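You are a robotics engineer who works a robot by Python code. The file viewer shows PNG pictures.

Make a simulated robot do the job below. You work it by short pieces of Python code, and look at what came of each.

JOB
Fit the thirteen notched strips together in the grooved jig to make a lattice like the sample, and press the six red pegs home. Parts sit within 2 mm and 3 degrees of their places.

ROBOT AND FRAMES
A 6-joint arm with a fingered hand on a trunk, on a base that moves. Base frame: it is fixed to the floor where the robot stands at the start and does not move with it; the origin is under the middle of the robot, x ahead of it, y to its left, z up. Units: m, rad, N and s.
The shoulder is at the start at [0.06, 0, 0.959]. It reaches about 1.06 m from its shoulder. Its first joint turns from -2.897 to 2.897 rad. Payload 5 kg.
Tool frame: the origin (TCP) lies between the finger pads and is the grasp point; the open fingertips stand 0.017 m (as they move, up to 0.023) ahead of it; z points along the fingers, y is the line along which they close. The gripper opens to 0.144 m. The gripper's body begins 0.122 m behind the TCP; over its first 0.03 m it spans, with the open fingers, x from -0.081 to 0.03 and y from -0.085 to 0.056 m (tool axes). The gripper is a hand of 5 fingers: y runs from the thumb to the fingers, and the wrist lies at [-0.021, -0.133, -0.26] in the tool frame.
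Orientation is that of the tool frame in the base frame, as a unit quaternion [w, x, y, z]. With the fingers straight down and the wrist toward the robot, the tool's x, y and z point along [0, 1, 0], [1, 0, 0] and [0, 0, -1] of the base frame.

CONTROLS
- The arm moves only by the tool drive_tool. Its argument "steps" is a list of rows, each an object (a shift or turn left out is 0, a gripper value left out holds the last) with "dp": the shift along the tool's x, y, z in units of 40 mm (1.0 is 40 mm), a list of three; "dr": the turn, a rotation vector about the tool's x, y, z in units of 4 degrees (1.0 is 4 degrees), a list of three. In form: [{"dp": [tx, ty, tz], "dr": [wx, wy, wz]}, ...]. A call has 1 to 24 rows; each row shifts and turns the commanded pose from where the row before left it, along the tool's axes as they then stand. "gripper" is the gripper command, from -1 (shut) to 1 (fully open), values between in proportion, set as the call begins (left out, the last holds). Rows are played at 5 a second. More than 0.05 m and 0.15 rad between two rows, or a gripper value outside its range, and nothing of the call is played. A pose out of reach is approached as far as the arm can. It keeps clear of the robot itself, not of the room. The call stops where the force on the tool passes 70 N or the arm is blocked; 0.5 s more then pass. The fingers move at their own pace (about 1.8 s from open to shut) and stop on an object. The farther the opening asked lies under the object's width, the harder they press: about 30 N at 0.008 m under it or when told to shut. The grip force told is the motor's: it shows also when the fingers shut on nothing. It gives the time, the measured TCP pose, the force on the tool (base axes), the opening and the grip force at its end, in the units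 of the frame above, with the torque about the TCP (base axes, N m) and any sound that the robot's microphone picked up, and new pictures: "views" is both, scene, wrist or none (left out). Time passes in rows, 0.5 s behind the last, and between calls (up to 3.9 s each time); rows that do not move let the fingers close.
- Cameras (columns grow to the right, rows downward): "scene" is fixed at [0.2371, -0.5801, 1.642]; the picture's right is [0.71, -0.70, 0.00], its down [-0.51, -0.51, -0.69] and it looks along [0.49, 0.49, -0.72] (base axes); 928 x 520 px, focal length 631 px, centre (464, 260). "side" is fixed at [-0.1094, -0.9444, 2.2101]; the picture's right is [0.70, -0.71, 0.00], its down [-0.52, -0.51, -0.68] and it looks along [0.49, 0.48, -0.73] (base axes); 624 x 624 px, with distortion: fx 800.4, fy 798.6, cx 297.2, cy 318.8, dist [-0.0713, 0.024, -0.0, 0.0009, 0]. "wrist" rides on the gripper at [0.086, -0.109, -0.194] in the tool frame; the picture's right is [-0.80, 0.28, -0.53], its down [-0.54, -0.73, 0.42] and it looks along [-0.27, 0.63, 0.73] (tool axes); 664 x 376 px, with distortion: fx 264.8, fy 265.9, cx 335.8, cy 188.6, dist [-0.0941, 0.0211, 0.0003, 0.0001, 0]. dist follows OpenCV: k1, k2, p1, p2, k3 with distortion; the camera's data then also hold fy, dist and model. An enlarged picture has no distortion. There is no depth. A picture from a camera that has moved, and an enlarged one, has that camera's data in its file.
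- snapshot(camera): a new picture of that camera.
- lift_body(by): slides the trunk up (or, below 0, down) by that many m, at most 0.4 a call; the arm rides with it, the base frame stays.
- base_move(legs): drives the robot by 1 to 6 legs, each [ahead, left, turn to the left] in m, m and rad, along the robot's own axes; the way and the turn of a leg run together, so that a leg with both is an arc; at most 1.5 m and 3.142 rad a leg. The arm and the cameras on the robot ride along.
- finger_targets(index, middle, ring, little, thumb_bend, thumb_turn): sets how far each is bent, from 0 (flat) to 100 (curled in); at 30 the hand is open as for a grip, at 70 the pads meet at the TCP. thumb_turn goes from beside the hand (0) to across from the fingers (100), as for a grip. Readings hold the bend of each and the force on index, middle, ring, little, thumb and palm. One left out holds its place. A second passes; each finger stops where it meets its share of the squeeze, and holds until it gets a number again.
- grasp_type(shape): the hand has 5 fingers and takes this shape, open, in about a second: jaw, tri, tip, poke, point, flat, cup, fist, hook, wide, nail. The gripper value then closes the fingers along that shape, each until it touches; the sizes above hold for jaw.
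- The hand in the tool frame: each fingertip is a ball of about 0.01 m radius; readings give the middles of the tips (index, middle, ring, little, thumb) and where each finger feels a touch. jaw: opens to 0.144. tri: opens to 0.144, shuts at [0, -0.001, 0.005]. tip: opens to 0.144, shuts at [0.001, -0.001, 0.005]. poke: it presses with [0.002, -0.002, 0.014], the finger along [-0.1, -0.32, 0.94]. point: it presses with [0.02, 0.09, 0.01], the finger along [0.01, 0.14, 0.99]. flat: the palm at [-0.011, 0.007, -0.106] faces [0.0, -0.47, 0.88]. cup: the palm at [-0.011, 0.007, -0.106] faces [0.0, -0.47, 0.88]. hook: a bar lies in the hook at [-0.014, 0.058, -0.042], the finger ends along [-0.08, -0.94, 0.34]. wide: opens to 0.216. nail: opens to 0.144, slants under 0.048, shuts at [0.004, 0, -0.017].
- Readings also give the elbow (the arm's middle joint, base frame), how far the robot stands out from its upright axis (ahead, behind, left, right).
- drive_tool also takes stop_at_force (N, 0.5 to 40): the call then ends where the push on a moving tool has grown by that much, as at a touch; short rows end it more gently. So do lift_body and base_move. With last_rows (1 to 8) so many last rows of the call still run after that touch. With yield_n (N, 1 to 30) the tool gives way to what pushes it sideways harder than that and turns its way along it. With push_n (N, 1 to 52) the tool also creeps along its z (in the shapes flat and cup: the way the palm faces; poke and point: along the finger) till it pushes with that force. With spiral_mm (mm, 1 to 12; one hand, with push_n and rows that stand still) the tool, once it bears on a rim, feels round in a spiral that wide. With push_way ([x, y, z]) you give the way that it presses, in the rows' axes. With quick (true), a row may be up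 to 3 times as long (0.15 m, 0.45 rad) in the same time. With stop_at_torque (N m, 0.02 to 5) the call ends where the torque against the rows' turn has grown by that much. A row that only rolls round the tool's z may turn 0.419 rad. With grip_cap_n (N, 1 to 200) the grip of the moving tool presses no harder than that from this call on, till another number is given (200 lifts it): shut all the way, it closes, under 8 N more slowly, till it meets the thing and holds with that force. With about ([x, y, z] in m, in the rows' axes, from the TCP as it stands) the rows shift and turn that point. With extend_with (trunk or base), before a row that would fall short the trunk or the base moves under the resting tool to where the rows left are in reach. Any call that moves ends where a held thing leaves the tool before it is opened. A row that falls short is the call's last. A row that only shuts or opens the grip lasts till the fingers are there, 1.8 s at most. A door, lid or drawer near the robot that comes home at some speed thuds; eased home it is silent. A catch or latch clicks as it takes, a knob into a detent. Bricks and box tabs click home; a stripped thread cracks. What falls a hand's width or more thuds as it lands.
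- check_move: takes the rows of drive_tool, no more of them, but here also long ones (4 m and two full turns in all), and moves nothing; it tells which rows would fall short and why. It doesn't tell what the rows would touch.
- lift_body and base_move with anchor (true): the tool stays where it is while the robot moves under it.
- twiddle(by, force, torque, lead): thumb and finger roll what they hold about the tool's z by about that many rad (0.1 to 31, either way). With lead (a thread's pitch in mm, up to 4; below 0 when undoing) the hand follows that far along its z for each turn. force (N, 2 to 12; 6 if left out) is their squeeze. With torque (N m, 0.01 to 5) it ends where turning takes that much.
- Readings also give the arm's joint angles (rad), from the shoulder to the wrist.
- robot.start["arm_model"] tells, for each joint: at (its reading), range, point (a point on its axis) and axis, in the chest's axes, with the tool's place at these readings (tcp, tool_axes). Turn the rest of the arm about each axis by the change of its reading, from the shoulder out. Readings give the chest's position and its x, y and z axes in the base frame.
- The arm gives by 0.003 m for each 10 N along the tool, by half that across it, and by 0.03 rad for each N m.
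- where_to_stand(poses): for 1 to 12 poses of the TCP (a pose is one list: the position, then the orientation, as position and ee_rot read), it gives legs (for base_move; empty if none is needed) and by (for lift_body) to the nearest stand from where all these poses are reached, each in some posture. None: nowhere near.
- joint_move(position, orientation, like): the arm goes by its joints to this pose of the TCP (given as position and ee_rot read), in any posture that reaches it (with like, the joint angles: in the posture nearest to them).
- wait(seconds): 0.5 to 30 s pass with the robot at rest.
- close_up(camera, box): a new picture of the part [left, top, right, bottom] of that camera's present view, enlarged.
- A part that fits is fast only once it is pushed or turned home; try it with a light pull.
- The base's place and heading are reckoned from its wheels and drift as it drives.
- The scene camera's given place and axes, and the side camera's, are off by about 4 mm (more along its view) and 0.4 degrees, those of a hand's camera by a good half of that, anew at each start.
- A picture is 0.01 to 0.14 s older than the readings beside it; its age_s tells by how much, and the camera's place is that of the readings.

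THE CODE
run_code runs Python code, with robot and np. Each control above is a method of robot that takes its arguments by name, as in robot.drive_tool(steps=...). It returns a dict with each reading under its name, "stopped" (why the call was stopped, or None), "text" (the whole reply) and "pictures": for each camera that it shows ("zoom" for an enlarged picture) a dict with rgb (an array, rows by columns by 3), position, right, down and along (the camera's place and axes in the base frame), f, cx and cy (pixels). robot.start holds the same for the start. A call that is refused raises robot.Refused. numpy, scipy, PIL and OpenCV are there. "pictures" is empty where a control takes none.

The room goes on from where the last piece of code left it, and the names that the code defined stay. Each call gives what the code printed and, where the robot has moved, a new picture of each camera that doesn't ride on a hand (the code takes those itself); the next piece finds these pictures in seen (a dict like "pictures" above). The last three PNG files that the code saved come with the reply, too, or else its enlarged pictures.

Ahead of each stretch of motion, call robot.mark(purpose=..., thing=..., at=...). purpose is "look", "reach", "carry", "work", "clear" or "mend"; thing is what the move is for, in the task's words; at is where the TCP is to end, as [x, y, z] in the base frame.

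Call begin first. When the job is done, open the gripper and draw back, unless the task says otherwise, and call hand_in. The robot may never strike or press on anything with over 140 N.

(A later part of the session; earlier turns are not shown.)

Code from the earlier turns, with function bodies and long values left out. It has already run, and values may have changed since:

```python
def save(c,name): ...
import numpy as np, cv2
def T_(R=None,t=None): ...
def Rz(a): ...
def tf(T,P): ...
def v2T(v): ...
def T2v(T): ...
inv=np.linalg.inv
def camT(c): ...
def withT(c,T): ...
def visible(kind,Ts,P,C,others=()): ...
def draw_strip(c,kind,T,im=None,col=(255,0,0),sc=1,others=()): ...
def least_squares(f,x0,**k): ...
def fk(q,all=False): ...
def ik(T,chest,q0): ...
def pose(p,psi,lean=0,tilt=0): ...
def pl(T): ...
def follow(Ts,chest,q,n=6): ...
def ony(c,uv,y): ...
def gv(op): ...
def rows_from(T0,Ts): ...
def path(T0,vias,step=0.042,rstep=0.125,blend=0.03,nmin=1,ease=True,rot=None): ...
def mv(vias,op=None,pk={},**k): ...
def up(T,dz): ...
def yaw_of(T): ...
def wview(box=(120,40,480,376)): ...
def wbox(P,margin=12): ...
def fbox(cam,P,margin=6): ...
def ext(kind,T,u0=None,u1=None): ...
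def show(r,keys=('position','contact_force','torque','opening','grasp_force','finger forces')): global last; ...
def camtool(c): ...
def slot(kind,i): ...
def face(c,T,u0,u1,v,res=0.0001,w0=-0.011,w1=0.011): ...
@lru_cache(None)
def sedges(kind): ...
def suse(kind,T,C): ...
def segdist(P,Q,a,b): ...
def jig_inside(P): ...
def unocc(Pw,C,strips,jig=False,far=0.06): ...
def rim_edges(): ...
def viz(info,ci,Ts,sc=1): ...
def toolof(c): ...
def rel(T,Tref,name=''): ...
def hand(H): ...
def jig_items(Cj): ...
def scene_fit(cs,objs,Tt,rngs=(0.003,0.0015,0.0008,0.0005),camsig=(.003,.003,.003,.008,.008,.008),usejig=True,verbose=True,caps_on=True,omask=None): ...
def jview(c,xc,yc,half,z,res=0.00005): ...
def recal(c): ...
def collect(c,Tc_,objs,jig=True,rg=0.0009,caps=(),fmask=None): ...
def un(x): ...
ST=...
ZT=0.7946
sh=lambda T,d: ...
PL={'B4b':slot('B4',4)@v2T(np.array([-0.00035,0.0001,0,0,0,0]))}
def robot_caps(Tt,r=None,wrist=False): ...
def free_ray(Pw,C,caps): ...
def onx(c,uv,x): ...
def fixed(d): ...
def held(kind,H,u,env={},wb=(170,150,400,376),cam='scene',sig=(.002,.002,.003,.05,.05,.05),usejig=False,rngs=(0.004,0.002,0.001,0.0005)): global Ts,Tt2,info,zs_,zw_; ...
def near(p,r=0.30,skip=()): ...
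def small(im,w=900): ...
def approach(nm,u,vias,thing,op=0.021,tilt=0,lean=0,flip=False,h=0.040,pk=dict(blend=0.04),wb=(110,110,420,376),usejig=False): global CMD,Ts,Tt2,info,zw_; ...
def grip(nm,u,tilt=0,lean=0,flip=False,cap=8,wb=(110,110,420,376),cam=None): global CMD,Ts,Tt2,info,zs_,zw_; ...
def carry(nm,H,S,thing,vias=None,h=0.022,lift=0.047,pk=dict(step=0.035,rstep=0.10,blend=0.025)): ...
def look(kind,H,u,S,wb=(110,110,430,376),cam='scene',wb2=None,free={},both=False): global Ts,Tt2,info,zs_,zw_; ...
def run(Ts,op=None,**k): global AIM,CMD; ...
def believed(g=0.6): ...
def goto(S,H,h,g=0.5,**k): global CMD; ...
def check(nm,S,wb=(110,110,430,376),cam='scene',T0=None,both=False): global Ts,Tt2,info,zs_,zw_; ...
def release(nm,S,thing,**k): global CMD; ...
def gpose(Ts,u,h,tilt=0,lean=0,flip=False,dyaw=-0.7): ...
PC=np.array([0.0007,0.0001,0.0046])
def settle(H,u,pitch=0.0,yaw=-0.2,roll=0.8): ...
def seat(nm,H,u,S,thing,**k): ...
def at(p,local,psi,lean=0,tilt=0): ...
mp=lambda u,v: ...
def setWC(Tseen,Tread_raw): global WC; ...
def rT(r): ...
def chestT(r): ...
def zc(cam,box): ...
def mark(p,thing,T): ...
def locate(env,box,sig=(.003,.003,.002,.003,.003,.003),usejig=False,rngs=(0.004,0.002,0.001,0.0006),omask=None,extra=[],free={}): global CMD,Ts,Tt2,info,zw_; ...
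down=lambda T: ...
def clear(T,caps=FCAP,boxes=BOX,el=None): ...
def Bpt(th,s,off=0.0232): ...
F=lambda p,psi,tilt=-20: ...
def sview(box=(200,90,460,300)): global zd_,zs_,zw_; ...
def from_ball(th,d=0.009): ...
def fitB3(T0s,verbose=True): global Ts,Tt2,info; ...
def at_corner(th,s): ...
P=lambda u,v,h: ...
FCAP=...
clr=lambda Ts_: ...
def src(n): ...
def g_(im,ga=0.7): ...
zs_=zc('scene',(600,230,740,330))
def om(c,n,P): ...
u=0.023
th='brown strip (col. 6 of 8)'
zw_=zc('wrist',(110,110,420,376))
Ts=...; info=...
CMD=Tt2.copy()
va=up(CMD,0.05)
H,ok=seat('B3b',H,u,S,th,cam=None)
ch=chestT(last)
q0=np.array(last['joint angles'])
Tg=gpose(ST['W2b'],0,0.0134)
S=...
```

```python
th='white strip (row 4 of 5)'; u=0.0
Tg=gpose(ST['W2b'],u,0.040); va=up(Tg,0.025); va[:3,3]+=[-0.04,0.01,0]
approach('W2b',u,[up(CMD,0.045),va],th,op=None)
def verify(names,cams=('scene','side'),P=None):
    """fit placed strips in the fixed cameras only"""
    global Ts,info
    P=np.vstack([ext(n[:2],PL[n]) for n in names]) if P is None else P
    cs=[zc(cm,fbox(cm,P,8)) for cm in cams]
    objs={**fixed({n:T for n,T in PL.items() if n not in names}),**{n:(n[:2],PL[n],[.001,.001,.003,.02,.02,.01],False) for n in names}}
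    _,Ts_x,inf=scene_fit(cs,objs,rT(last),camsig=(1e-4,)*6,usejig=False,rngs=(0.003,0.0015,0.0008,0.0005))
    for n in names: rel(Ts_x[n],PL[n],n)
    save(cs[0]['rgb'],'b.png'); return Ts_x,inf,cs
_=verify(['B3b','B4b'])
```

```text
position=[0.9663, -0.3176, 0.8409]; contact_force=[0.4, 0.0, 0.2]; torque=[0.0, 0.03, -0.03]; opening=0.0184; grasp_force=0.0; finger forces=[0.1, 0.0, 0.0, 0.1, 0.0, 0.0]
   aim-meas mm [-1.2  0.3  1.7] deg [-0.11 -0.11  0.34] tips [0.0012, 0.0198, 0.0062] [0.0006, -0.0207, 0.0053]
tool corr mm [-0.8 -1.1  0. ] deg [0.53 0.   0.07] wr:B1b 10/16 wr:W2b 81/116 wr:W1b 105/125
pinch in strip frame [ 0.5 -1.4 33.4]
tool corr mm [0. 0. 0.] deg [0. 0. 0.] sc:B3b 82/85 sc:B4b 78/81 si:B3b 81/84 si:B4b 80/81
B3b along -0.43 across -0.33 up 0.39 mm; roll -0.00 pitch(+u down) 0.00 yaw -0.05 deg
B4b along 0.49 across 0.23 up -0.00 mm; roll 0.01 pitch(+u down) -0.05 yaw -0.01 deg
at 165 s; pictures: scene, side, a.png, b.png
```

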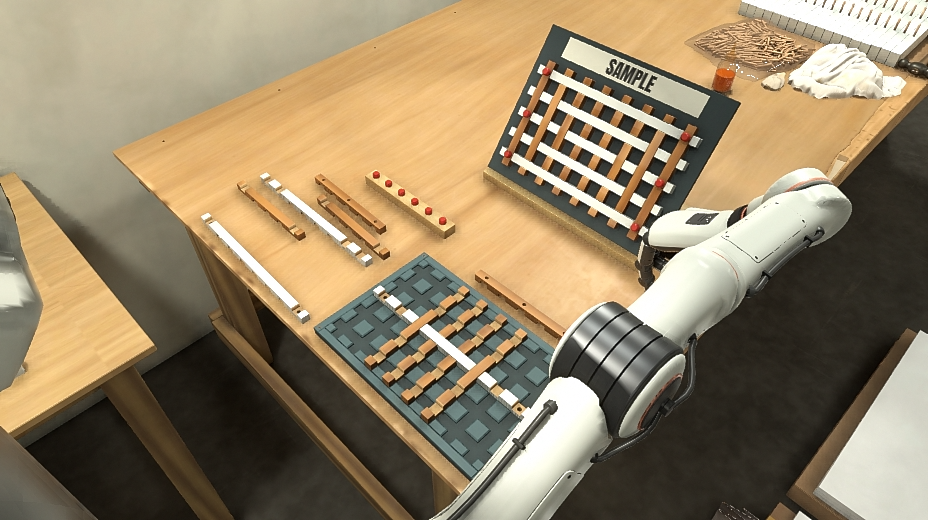

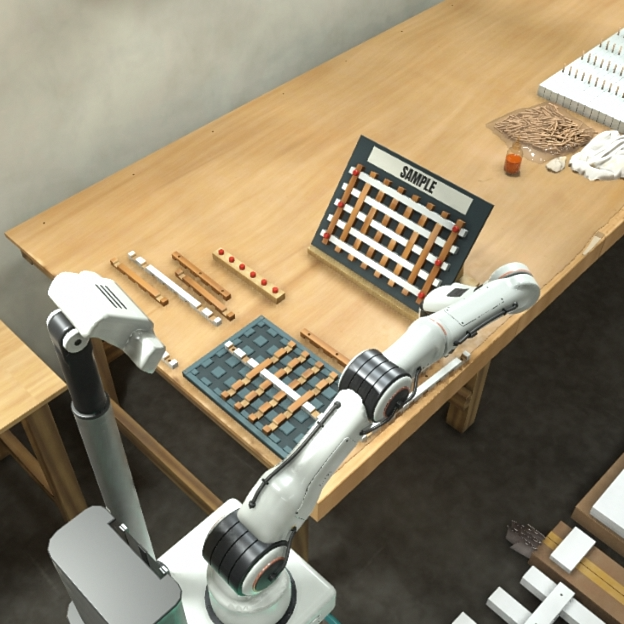

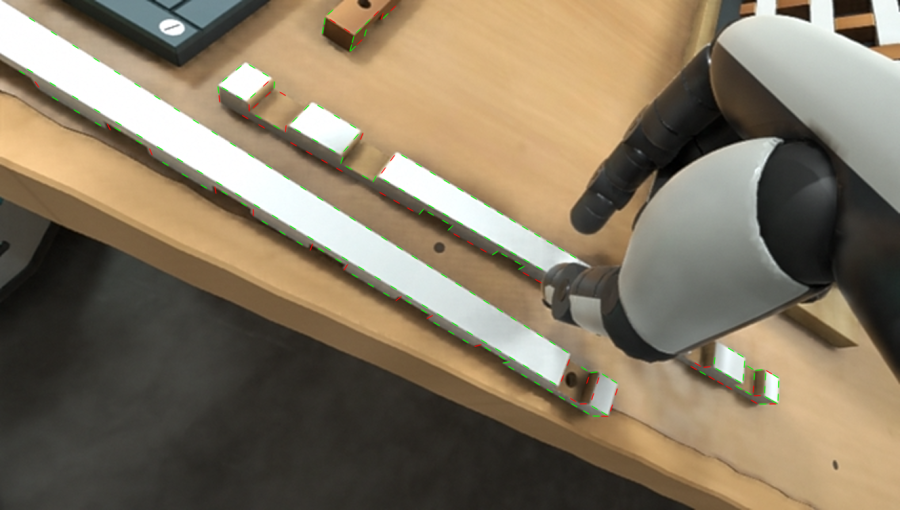

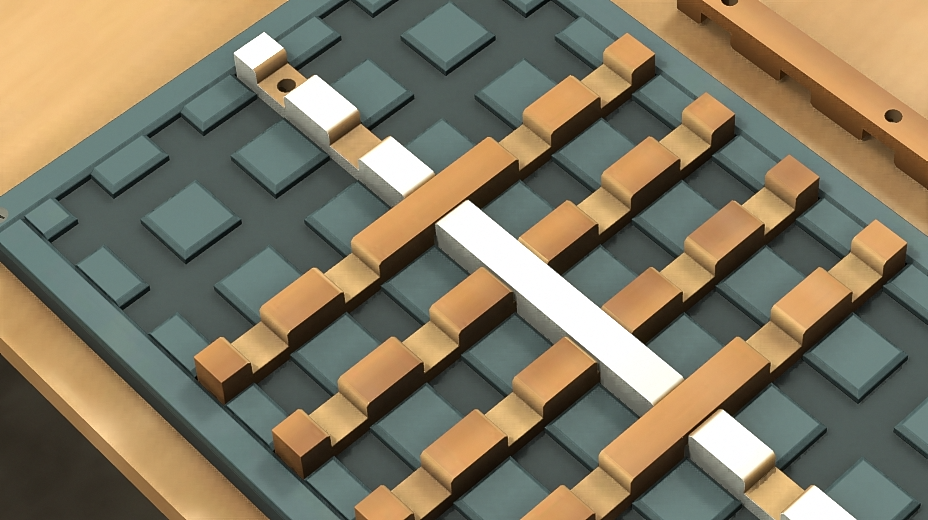

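```python
PL['B3b']=PL['B3b']@v2T([-0.0004,-0.0004,0,0,0,0])
Tt2,Ts,info=scene_fit([zw_],{**fixed({'B1b':ST['B1b']}),'W2b':('W2',ST['W2b'],[.001,.001,0,0,0,.003],False),'W1b':('W1',ST['W1b'],[.001,.001,0,0,0,.003],False)},toolof(zw_),camsig=(.002,.002,.002,.003,.003,.003),usejig=True,rngs=(0.003,0.0015,0.001,0.0005))
for n in('W2b','W1b'): rel(Ts[n],ST[n],n); ST[n]=Ts[n]
CMD=Tt2.copy(); print('gap',tf(inv(ST['W1b']),ST['W2b'][:3,3]))
H=grip('W2b',u,cam=None)
```

```text
tool corr mm [-0.6 -0.7  0.2] deg [ 0.3  -0.08  0.03] wr:B1b 12/16 wr:W2b 80/116 wr:W1b 120/125 wr:jig 0/4
W2b along 0.07 across -0.50 up 0.00 mm; roll 0.00 pitch(+u down) 0.00 yaw 0.08 deg
W1b along -1.01 across 0.28 up 0.00 mm; roll 0.00 pitch(+u down) 0.00 yaw 0.05 deg
gap [0.1173 0.046  0.    ]
STOP: stopped in row 7: the force on the tool changed by as much as was asked; the commanded pos; position=[0.9681, -0.3177, 0.8132]; contact_force=[0.1, 0.5, 0.5]; torque=[0.0, 0.02, -0.01]; opening=0.0185; grasp_force=0.0; finger forces=[0.1, 0.1, 0.1, 0.1, 0.4, 0.0]
    touch : [None, None, None, None, [0.0054, -0.0255, 0.0182]]
   aim-meas mm [0.7 0.9 3.5] deg [ 0.11  0.11 -0.2 ] tips [0.0012, 0.0198, 0.0062] [0.0006, -0.0207, 0.0053]
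pinch height 14.0
position=[0.9681, -0.3178, 0.8127]; contact_force=[-1.2, -1.6, 4.0]; torque=[0.0, 0.02, 0.0]; opening=0.0127; grasp_force=8.0; finger forces=[9.1, 0.0, 0.1, 0.0, 9.7, 0.0]
    mean force : [-0.64, -0.43, 3.67]
    touch : [[0.0029, 0.0108, 0.0072], None, None, None, [0.0013, -0.0101, 0.0072]]
   aim-meas mm [-0.   0.1 -0.5] deg [ 0. -0.  0.] tips [0.0012, 0.016, 0.0054] [0.0007, -0.0157, 0.0043]
tool corr mm [ 0.  -1.1  0.8] deg [ 0.22 -0.02 -0.09] wr:B1b 1/3 wr:W1b 107/110 wr:h 96/120
moved along 0.34 across -1.00 up -0.07 mm; roll -0.25 pitch(+u down) -0.01 yaw 0.33 deg
in hand [ 2.9   0.4  10.4  -0.18  0.11 -1.21] top at the pinch [2.91 0.34 2.53]
at 169 s; pictures: scene, side, a.png
```

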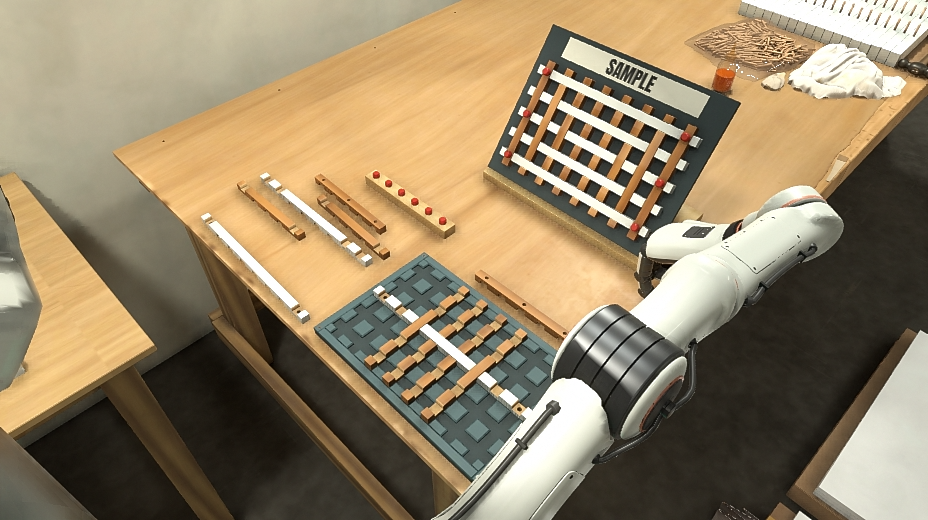

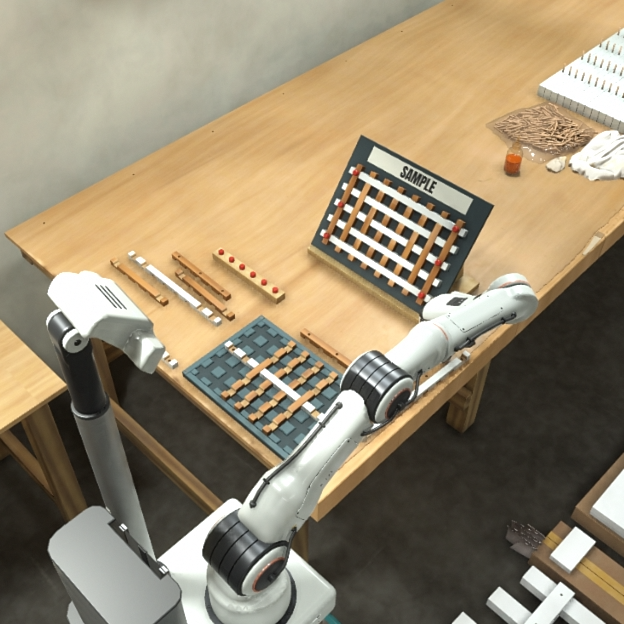

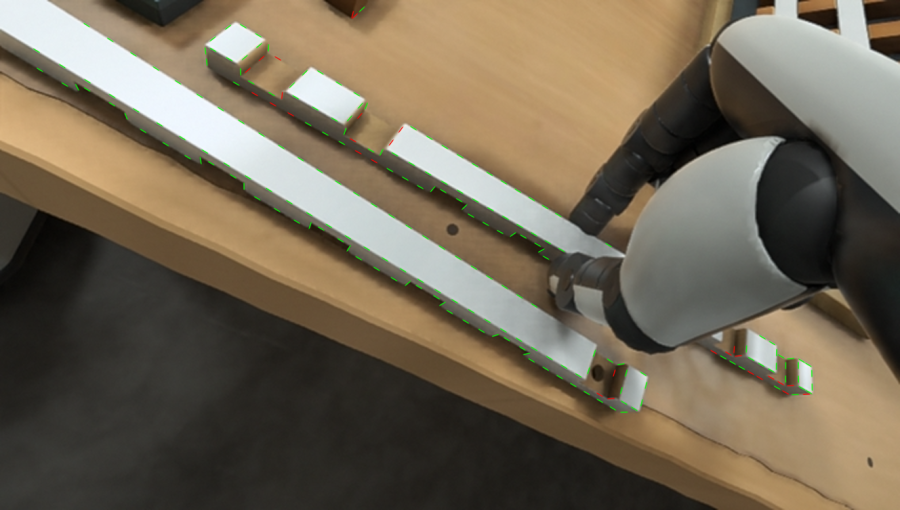

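```python
H=settle(H,u,pitch=0.0,yaw=-0.6,roll=0.0)
S=slot('W2',3)
vs=[at([0.88,-0.30,ZT+0.07],PC,78),at([0.77,-0.21,ZT+0.072],PC,35)]
r=carry('W2b',H,S,th,vias=vs,lift=0.05,h=0.022)
z_=zc('wrist',(0,0,664,376)); save(z_['rgb'],'c.png')
H=look('W2',H,u,S,cam=None,wb=(60,60,480,376))
```

```text
position=[0.6881, -0.1343, 0.8456]; contact_force=[0.3, -0.4, -0.5]; torque=[0.01, 0.0, 0.02]; opening=0.0108; grasp_force=8.0; finger forces=[6.9, 0.0, 0.0, 0.0, 6.9, 0.1]
    touch : [[0.0008, 0.0078, 0.006], None, None, None, [0.0, -0.0085, 0.0046]]
   aim-meas mm [ 0.1 -0.1 -1.1] deg [-0.24 -0.4   0.27] tips [0.0012, 0.016, 0.0054] [-0.0015, -0.0162, 0.0051]
tool corr mm [-1.6 -0.7  0.2] deg [-0.14  0.26  0.07] wr:B4b 39/52 wr:B4a 13/23 wr:W3 69/121 wr:B3a 9/19 wr:B3b 50/65 wr:B1b 28/43 wr:h 97/117 wr:jig 61/164
in hand [ 2.5   0.1  11.   -1.12 -0.26 -3.07] top at the pinch [ 2.48 -0.01  3.11]
to slot: along -2.62 across 0.43 up 21.39 mm; roll -0.84 pitch(+u down) -0.44 yaw 2.61 deg
at 174 s; pictures: scene, side, c.png, a.png
```

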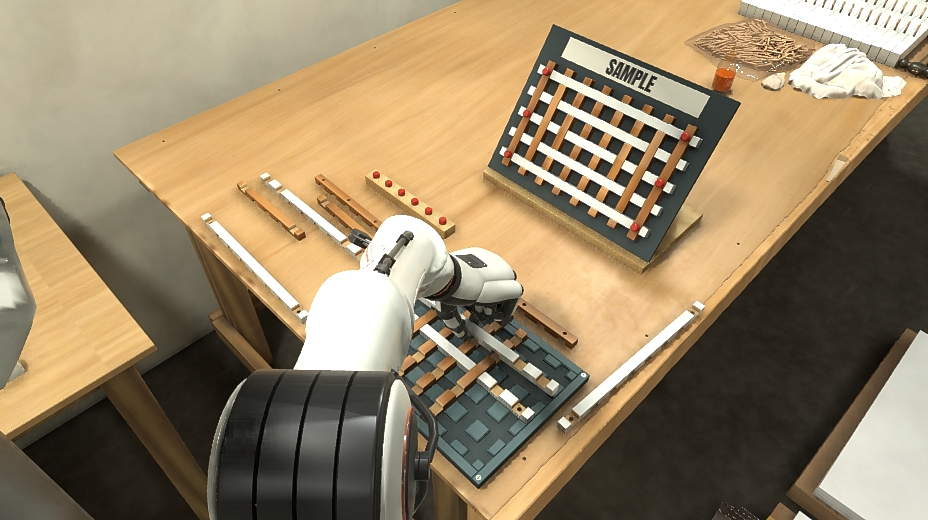

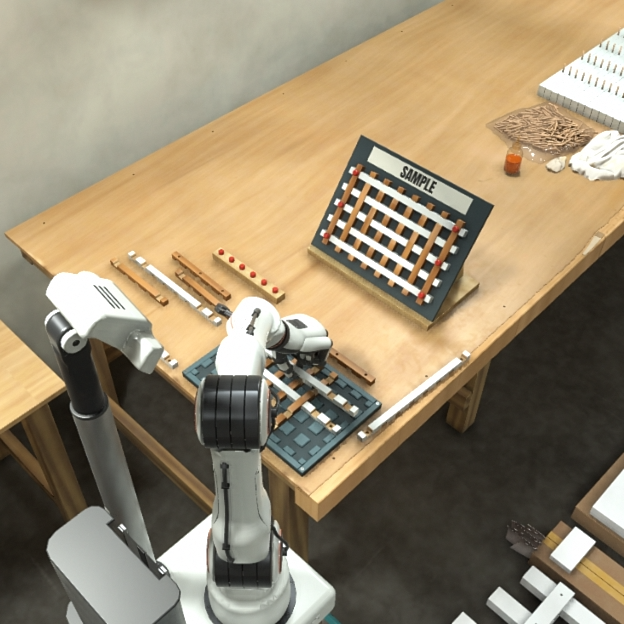

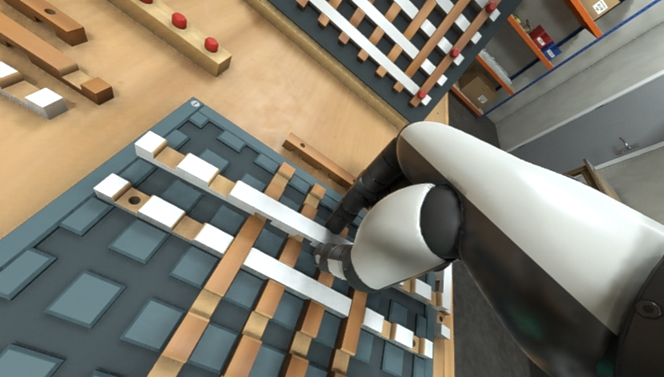

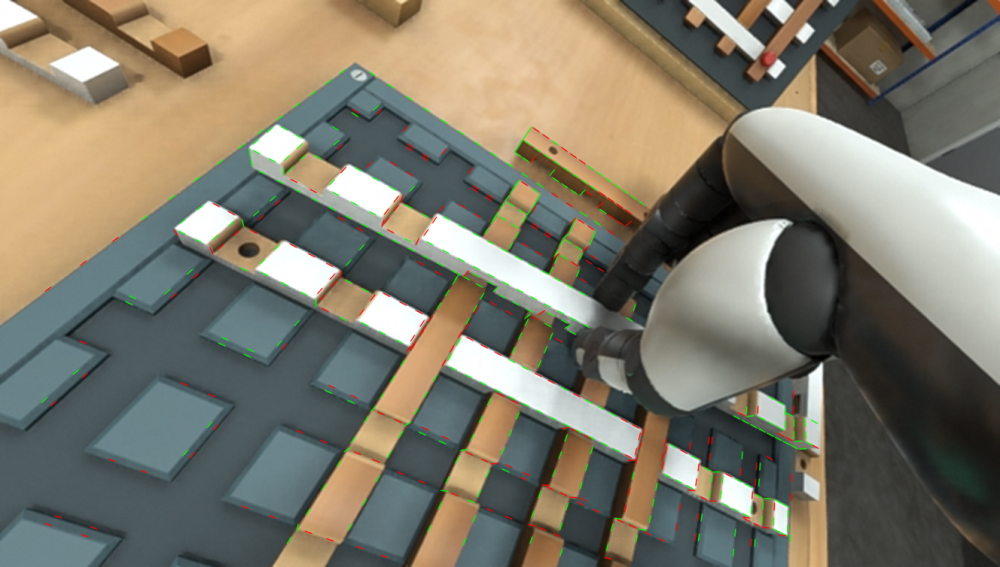

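```python
H=look('W2',H,u,S,cam=['side','scene'],wb=(85,110,360,340),wb2=(330,240,460,376),both=True)
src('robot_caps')
```

```text
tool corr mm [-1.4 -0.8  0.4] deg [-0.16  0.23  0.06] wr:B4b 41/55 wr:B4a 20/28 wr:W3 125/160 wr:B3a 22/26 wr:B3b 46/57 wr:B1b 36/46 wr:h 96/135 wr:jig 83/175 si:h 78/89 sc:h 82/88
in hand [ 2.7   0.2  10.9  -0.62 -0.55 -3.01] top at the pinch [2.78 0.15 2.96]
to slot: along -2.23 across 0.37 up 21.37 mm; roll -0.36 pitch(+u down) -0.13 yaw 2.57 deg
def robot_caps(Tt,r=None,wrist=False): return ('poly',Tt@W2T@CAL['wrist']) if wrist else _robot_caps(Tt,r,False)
at 174 s; pictures: a.png, b.png
```

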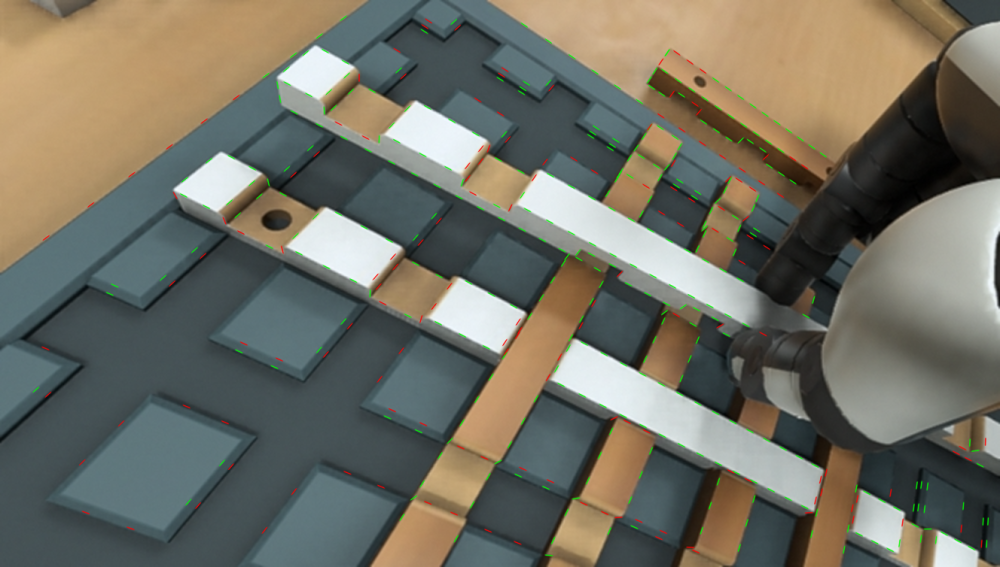

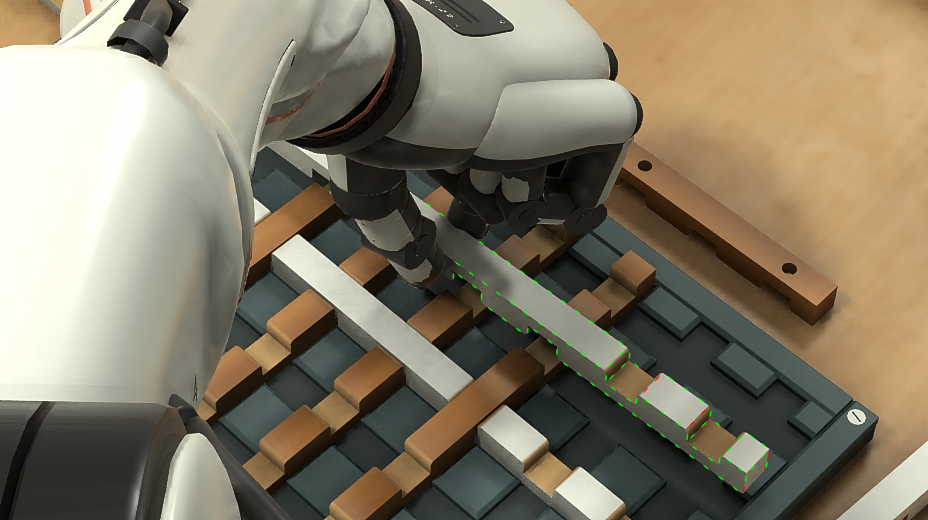

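```python
def goto(S,H,h,g=0.5,**k):
    global CMD
    CMD=believed(g); T=up(S,h)@inv(H); dz=CMD[2,3]-T[2,3]
    e=T2v(inv(S)@CMD@H); big=abs(e[5])*0.176+np.hypot(e[0],e[1])>0.004
    fr=[0.9,0.75,0.45,0.15,0] if big else [0.85,0.5,0.15,0] if dz>0.007 else [0.85,0.5,0.2,0]
    return run([up(T,dz*f) for f in fr],**k)
kw=dict(cam=['side','scene'],wb=(85,110,360,340),wb2=(330,240,460,376))
H,ok=seat('W2b',H,u,S,th,**kw); print(ok)
```

```text
seen-aim mm [-2.1 -0.2  0.2] deg [ 0.28  0.67 -0.16]
position=[0.6878, -0.1349, 0.8352]; contact_force=[0.1, -0.4, -0.7]; torque=[-0.02, 0.01, 0.01]; opening=0.0113; grasp_force=8.2; finger forces=[7.7, 0.0, 0.1, 0.0, 7.5, 0.1]
    touch : [[0.0014, 0.0095, 0.0053], None, None, None, [0.0002, -0.0074, 0.0033]]
   aim-meas mm [ 0.9  0.3 -0.4] deg [0.38 0.13 0.01] tips [0.0018, 0.0165, 0.0056] [0.0006, -0.0163, 0.0035]
tool corr mm [-0.2 -1.1  0. ] deg [-0.04  0.23  0.12] wr:B4b 39/58 wr:B4a 20/30 wr:W3 117/148 wr:B3a 20/24 wr:B3b 36/56 wr:B1b 34/46 wr:h 115/138 wr:jig 94/161 si:h 69/86 sc:h 70/85
in hand [ 2.6   0.3  10.6  -0.2  -0.39 -2.66] top at the pinch [2.67 0.27 2.73]
to slot: along -1.18 across -0.03 up 9.96 mm; roll 0.13 pitch(+u down) -0.25 yaw -0.42 deg
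   seen-aim mm [-1.1 -0.   0.8] deg [-0.29  0.09  0.06]
position=[0.6872, -0.1339, 0.8298]; contact_force=[0.4, -1.0, 1.0]; torque=[-0.02, -0.04, -0.03]; opening=0.0113; grasp_force=8.2; finger forces=[9.2, 0.1, 0.1, 0.0, 7.4, 0.1]
    touch : [[0.0016, 0.0095, 0.008], None, None, None, [0.0, -0.0068, 0.0047]]
   aim-meas mm [0.  0.8 0.9] deg [-0.04  0.15  0.06] tips [0.0018, 0.0165, 0.0056] [0.0006, -0.0163, 0.0035]
tool corr mm [-0.  -1.1  0.2] deg [0.09 0.08 0.02] wr:B4b 45/56 wr:B4a 18/26 wr:W3 123/147 wr:B3a 19/21 wr:B3b 33/56 wr:B1b 37/46 wr:h 84/104 wr:jig 83/159 si:h 61/67 sc:h 61/66
in hand [ 2.7   0.2  10.7  -0.32 -0.3  -2.05] top at the pinch [2.75 0.19 2.78]
to slot: along -0.38 across 0.04 up 4.80 mm; roll 0.06 pitch(+u down) -0.17 yaw -0.46 deg
position=[0.6869, -0.1339, 0.8296]; contact_force=[-0.4, 0.6, 0.4]; torque=[-0.01, -0.03, -0.01]; opening=0.0227; grasp_force=0.1; finger forces=[0.6, 0.1, 0.0, 0.0, 0.4, 0.0]
    mean force : [0.05, -0.14, 1.47]
    touch : [[0.0054, 0.0231, 0.0182], None, None, None, [0.0047, -0.0246, 0.019]]
   aim-meas mm [-0.5  1.2 -0.1] deg [ 0.14  0.22 -0.09] tips [0.0008, 0.0219, 0.0056] [-0.0006, -0.0209, 0.0044]
tool corr mm [-0.  -1.2  0.2] deg [ 0.09  0.19 -0.05] wr:B4b 38/45 wr:B4a 6/11 wr:W3 68/86 wr:B3a 3/4 wr:B3b 42/58 wr:B1b 36/46 wr:h 57/67 wr:jig 62/117 si:h 60/63 sc:h 57/62
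W2b to slot: along -0.33 across 0.05 up 0.05 mm; roll -0.60 pitch(+u down) -0.05 yaw -0.06 deg
True
at 178 s; pictures: scene, side, a.png
```

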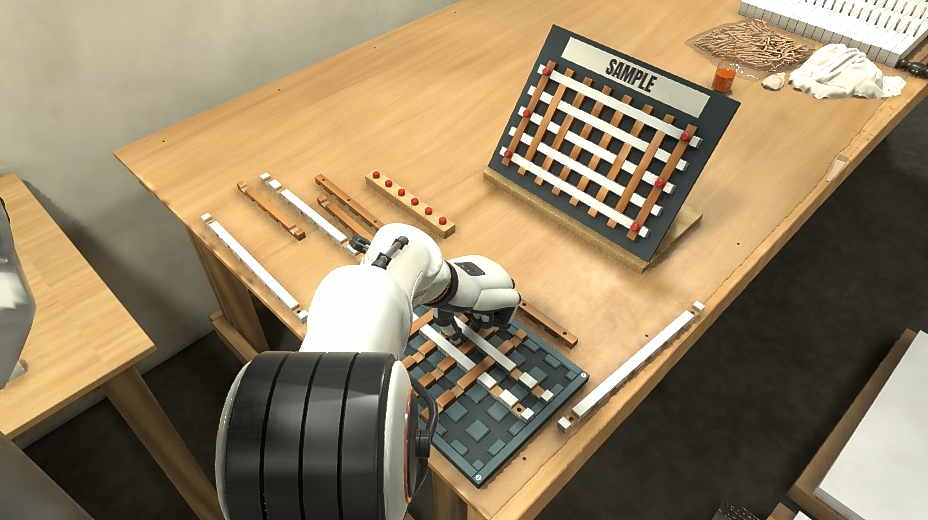

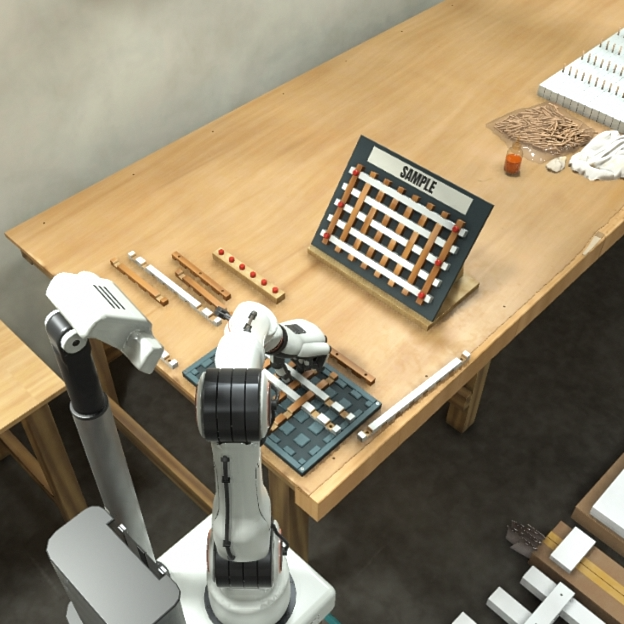

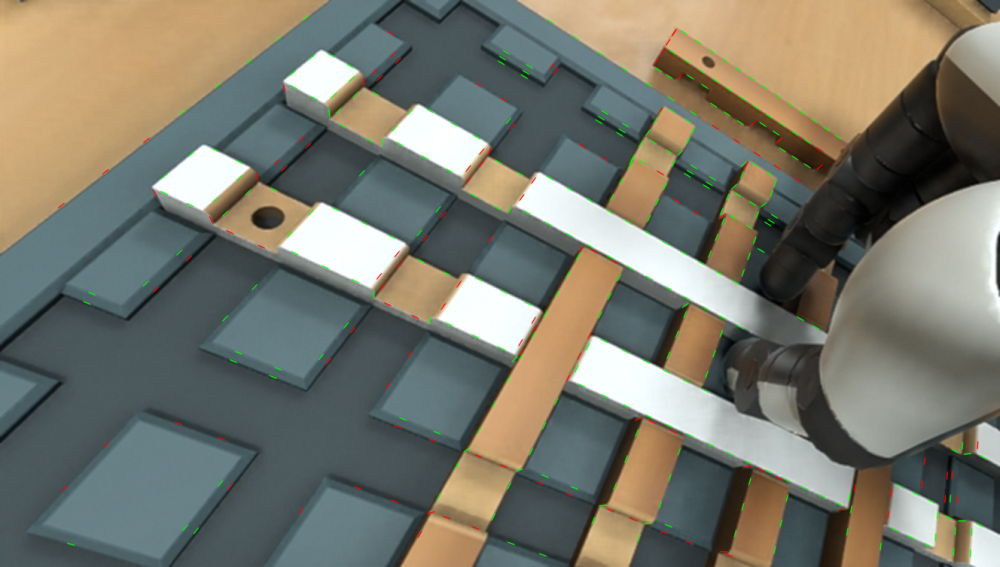

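```python
th='white strip (row 2 of 5)'; u=0.0
shift=np.array([-0.159,0.38,0])
Tg=gpose(ST['W2a'],u,0.075); Tpre=Tg.copy(); Tpre[:3,3]-=shift
print(T2v(WC), Tpre[:3,3])
mark('reach',th,gpose(ST['W2a'],u,0.0143))
r=mv([up(CMD,0.05),Tpre],pk=dict(blend=0.04))
r=show(robot.base_move(legs=[[float(shift[0]),float(shift[1]),0.0]]))
print(r['robot x, y, heading'])
z_=zc('wrist',(0,0,664,376)); save(z_['rgb'],'c.png')
```

```text
[ 0.004  -0.0048  0.      0.      0.     -0.0013] [ 0.8466 -0.093   0.8742]
position=[0.8414, -0.0857, 0.874]; contact_force=[0.6, 0.6, -0.6]; torque=[0.0, 0.01, -0.02]; opening=0.0196; grasp_force=0.1; finger forces=[0.0, 0.0, 0.1, 0.0, 0.0, 0.1]
   aim-meas mm [-1.4  1.3 -0.2] deg [ 0.33  0.48 -0.13] tips [0.0019, 0.0203, 0.0061] [-0.0002, -0.0222, 0.0042]
position=[0.6825, 0.2816, 0.8737]; contact_force=[0.1, 0.3, -0.3]; torque=[0.02, 0.06, -0.02]; opening=0.0196; grasp_force=0.0; finger forces=[0.1, 0.1, 0.1, 0.0, 0.1, 0.0]
[0.0565, -0.0589, 0.006]
at 183 s; pictures: scene, side, c.png
```

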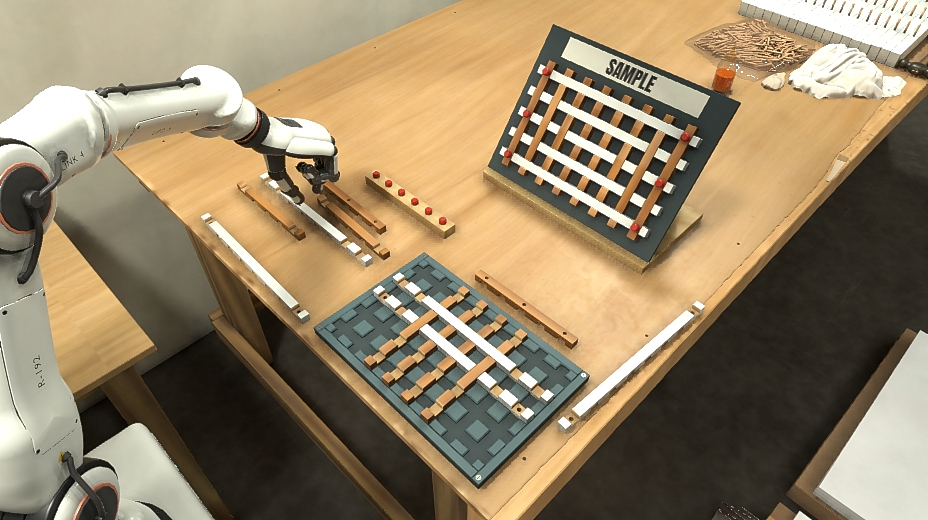

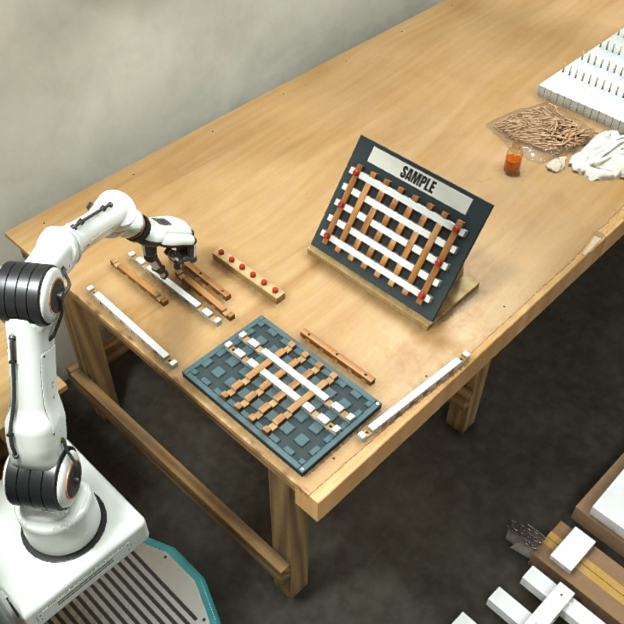

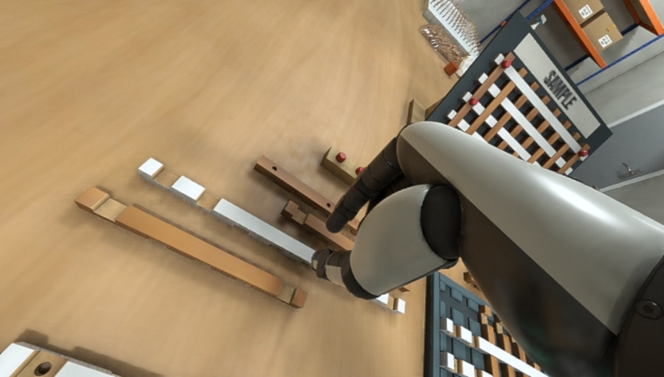

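```python
zw_=zc('wrist',(60,120,430,330)); T0=toolof(zw_); env={n:ST[n] for n in('W2a','B2a','B2b','B1a')}; best=None
for dx in (-0.006,0,0.006):
  for dy in (-0.008,0,0.008):
    D=T_(None,[dx,dy,0]); c2=withT(zw_,D@camT(zw_)); c2['cam']='wrist'; c2['raw']=D@zw_['raw']
    a_,b_,c_=scene_fit([c2],fixed(env),toolof(c2),camsig=(.005,.005,.0015,.003,.003,.006),usejig=False,rngs=(0.005,0.003,0.0015,0.0007),verbose=False)
    sc=sum(int((np.abs(e)<0.0003).sum()) for e in c_['e']); n=sum(len(e) for e in c_['e'])
    print(dx,dy,sc,n,np.round(T2v(inv(T0)@a_)*1e3,1))
    if best is None or sc>best[0]: best=(sc,a_,b_,c_)
_,Tt2,Ts,info=best; save(small(viz(info,0,Ts,2),1000),'a.png')
```

```text
-0.006 -0.008 173 231 [-12.   -2.9  -0.4   3.7   1.6   0.6]
-0.006 0 263 318 [ 1.5 -3.4 -1.1  1.8 -0.1  0.7]
-0.006 0.008 256 306 [ 1.6 -3.4 -1.2  2.2 -0.5  0.9]
0 -0.008 171 229 [-12.   -2.9  -0.4   3.7   1.6   0.5]
0 0 263 318 [ 1.5 -3.4 -1.1  1.9 -0.1  0.7]
0 0.008 227 276 [ 2.3 -3.5 -1.3  1.4 -3.1  1.9]
0.006 -0.008 47 110 [-10.8   6.8  -1.1   0.1   0.    1.1]
0.006 0 61 111 [ 1.5  7.  -1.1 -0.7  1.4 -1.7]
0.006 0.008 36 94 [10.1  7.4 -0.8  0.3  1.3 -1.5]
at 183 s; pictures: a.png
```

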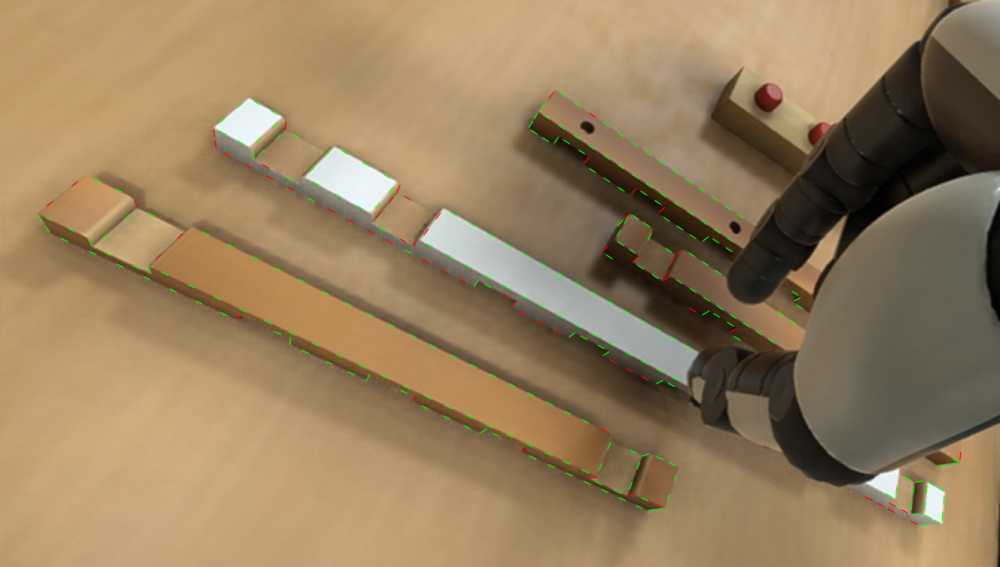

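```python
setWC(Tt2,inv(WC)@toolof(zw_)); CMD=Tt2.copy(); AIM=None
def grip(nm,u,tilt=0,lean=0,flip=False,cap=8,wb=(110,110,420,376),cam=None,dy=0.0,h0=0.0105):
    global zw_,zs_,Tt2,Ts,info,CMD
    Tg=gpose(ST[nm],u,h0,tilt,lean,flip)@T_(None,[0,dy,0])
    r=run(path(CMD,[up(Tg,0.02),Tg],step=0.0048,blend=0.004,ease=False),stop_at_force=3)
    hh=tf(rT(r),PC)[2]-ZT; print('pinch height %.1f'%(hh*1e3))
    if hh>0.0175: print('too high'); return None
    r=run([CMD]*3,op=0.0,grip_cap_n=cap,push_n=4)
    zw_=zc('wrist',wb); cs=[zw_]
    if cam: zs_=zc(cam,fbox(cam,ext(nm[:2],ST[nm]))); cs.append(zs_)
    Tt2,Ts,info=scene_fit(cs,{**fixed(near(ST[nm][:3,3],skip=(nm,))),'h':(nm[:2],ST[nm]@T_(None,[0,-dy*0.7*(-1 if flip else 1),0]),[.002,.002,.0005,.03,.003,.03],False)},toolof(zw_),camsig=(.0015,.0015,.001,.003,.003,.003),usejig=False,rngs=(0.005,0.003,0.0015,0.0008,0.0005))
    H=inv(Tt2)@Ts['h']; rel(Ts['h'],ST[nm],'moved'); print('in hand',hand(H),'top at the pinch',np.round(tf(H,[u,0,0.0079])*1e3,2)); CMD=Tt2.copy()
    save(small(viz(info,0,Ts,2)),'a.png'); return H
r=mv([gpose(ST['W2a'],u,0.038)@T_(None,[0,-0.0015,0])],pk=dict(step=0.02))
locate(near(ST['W2a'][:3,3]),(90,110,430,340),sig=(.002,.002,.002,.003,.003,.003)); CMD=Tt2.copy()
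print('pinch in strip frame',np.round(tf(inv(ST['W2a'])@Tt2,PC)*1e3,1), last['fingertips'])
_=verify(['W2b','W3','B3b','B3a','B4a','B4b'])
```

```text
WC [ 0.0005 -0.0027  0.      0.      0.     -0.0021]
position=[0.6817, 0.291, 0.8376]; contact_force=[-0.6, 0.3, -0.1]; torque=[-0.04, 0.02, 0.03]; opening=0.0194; grasp_force=0.1; finger forces=[0.0, 0.0, 0.0, 0.0, 0.0, 0.0]
   aim-meas mm [0.2 3.3 0.4] deg [ 0.25  0.4  -0.17] tips [0.0019, 0.0203, 0.0061] [-0.0002, -0.0222, 0.0042]
tool corr mm [0.8 0.2 1.9] deg [0.18 0.09 0.03] wr:B2a 89/104 wr:W2a 86/123 wr:B2b 24/37 wr:B1a 39/43
pinch in strip frame [-0.3  2.2 30.7] [[0.0019, 0.0203, 0.0061], [-0.0113, -0.0047, -0.0677], [-0.0346, -0.0096, -0.0785], [-0.051, -0.0126, -0.0884], [-0.0002, -0.0222, 0.0042]]
tool corr mm [0. 0. 0.] deg [0. 0. 0.] sc:W2b 114/122 sc:W3 110/123 sc:B3b 67/77 sc:B3a 71/77 sc:B4a 71/74 sc:B4b 69/75 si:W2b 114/124 si:W3 104/123 si:B3b 67/77 si:B3a 71/78 si:B4a 69/73 si:B4b 68/75
W2b along -0.23 across 0.27 up 0.47 mm; roll -0.67 pitch(+u down) -0.03 yaw 0.01 deg
W3 along -0.25 across 0.16 up 0.37 mm; roll -0.76 pitch(+u down) -0.05 yaw 0.04 deg
B3b along 0.30 across -0.25 up 0.18 mm; roll -0.39 pitch(+u down) 0.01 yaw -0.23 deg
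B3a along -0.16 across -0.18 up 0.03 mm; roll 0.08 pitch(+u down) -0.04 yaw -0.08 deg
B4a along -0.63 across 0.12 up -0.05 mm; roll 0.27 pitch(+u down) -0.03 yaw -0.16 deg
B4b along 0.06 across 0.04 up -0.03 mm; roll 0.29 pitch(+u down) -0.05 yaw -0.21 deg
at 185 s; pictures: scene, side, a.png, b.png
```

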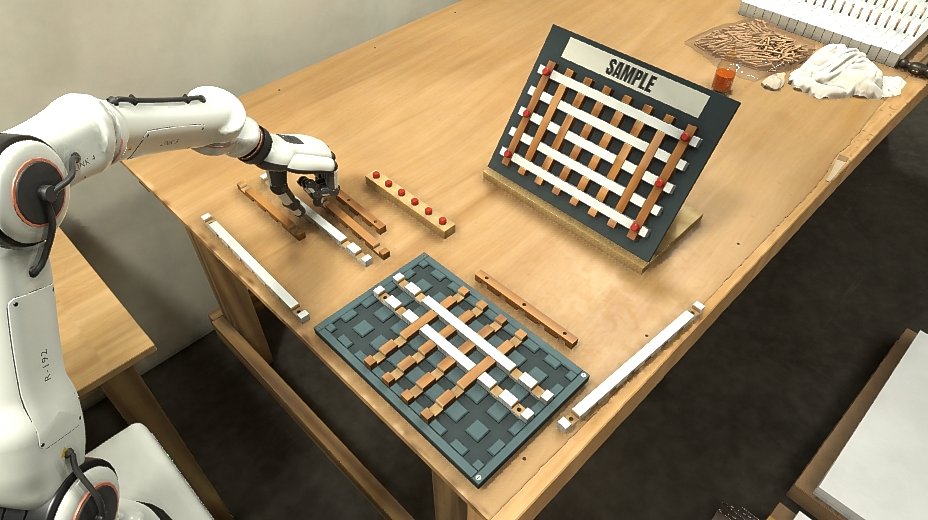

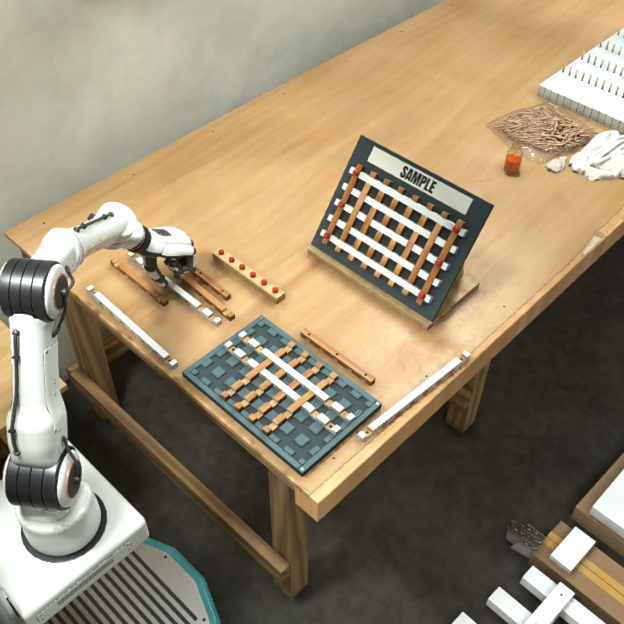

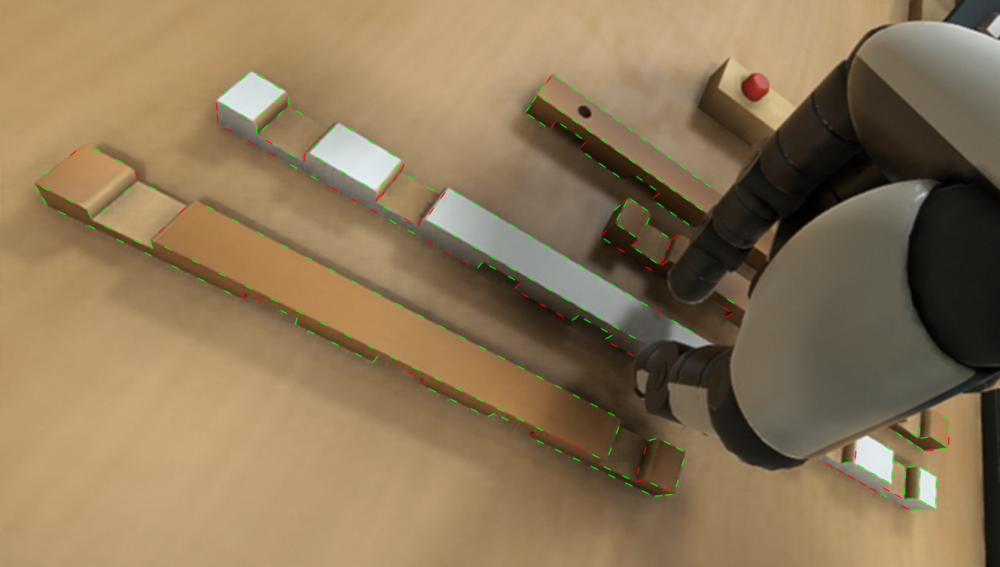

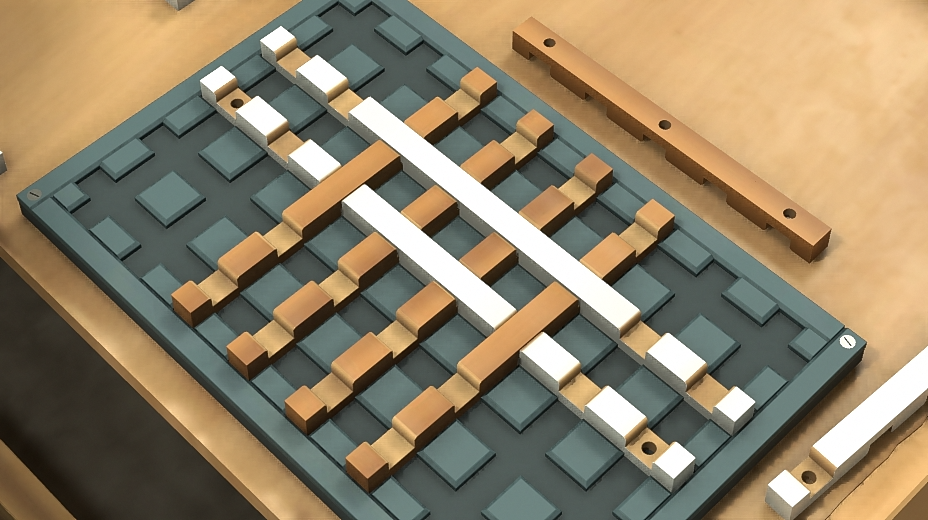

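```python
H=grip('W2a',u,cam='scene',dy=-0.0012,wb=(90,110,430,340))
if H is not None and abs(tf(H,[u,0,0.0079])[2]-0.0025)<0.002:
    H=settle(H,u,pitch=0.0,yaw=-0.8,roll=0.0)
    S=slot('W2',1); r=carry('W2a',H,S,th,lift=0.052)
    kw=dict(cam=['side','scene'],wb=(85,110,360,340),wb2=(330,240,460,376))
    H=look('W2',H,u,S,both=True,**kw)
```

```text
STOP: stopped in row 6: the force on the tool changed by as much as was asked; the commanded pos; position=[0.6845, 0.2916, 0.8124]; contact_force=[-0.2, 0.9, 1.2]; torque=[0.07, -0.04, -0.03]; opening=0.0195; grasp_force=0.1; finger forces=[0.3, 0.0, 0.0, 0.1, 0.8, 0.0]
    touch : [[0.0045, 0.0216, 0.0175], None, None, None, [0.0046, -0.0266, 0.0173]]
   aim-meas mm [-0.5  0.8  2.7] deg [ 0.08 -0.24  0.32] tips [0.0019, 0.0203, 0.0061] [0.0002, -0.0209, 0.0042]
pinch height 13.2
position=[0.6848, 0.2918, 0.8122]; contact_force=[-0.9, 0.1, 3.1]; torque=[0.03, 0.05, -0.02]; opening=0.0116; grasp_force=8.4; finger forces=[7.9, 0.0, 0.0, 0.0, 9.5, 0.0]
    mean force : [-0.49, -0.2, 3.69]
    touch : [[0.0024, 0.0091, 0.006], None, None, None, [0.0021, -0.0119, 0.0073]]
   aim-meas mm [-0.2 -0.3 -0.2] deg [ 0.08 -0.08  0.  ] tips [0.0006, 0.0153, 0.0062] [-0.0004, -0.0165, 0.0044]
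tool corr mm [-0.5 -0.3 -0.2] deg [0.03 0.07 0.14] wr:B2a 87/97 wr:B2b 25/33 wr:B1a 36/40 wr:h 88/123 sc:h 84/96
moved along 0.36 across 1.10 up 0.05 mm; roll -0.44 pitch(+u down) -0.00 yaw 0.58 deg
in hand [-0.6  -0.5  10.5  -0.4  -0.4  -0.98] top at the pinch [-0.51 -0.59  2.63]
position=[0.6002, -0.135, 0.8468]; contact_force=[0.6, -0.7, -0.7]; torque=[0.0, 0.0, -0.02]; opening=0.0111; grasp_force=8.1; finger forces=[7.5, 0.0, 0.0, 0.1, 7.6, 0.1]
    touch : [[0.0011, 0.0076, 0.0064], None, None, None, [0.0, -0.007, 0.0042]]
   aim-meas mm [2.4 4.4 0. ] deg [0.08 0.24 0.02] tips [0.0006, 0.0158, 0.0056] [-0.0004, -0.0165, 0.0044]
tool corr mm [0.2 1.1 0.8] deg [-0.03  0.14 -0.03] wr:B4b 64/76 wr:B4a 26/42 wr:W3 49/63 wr:B3a 20/31 wr:B3b 27/68 wr:W2b 36/46 wr:B1b 35/41 wr:h 127/150 wr:jig 104/179 si:h 81/89 sc:h 76/85
in hand [-0.3  -0.2  10.6   0.16 -0.24 -0.3 ] top at the pinch [-0.23 -0.16  2.68]
to slot: along -1.46 across 1.38 up 21.61 mm; roll 0.09 pitch(+u down) 0.24 yaw -0.47 deg
at 192 s; pictures: scene, side, a.png, b.png
```

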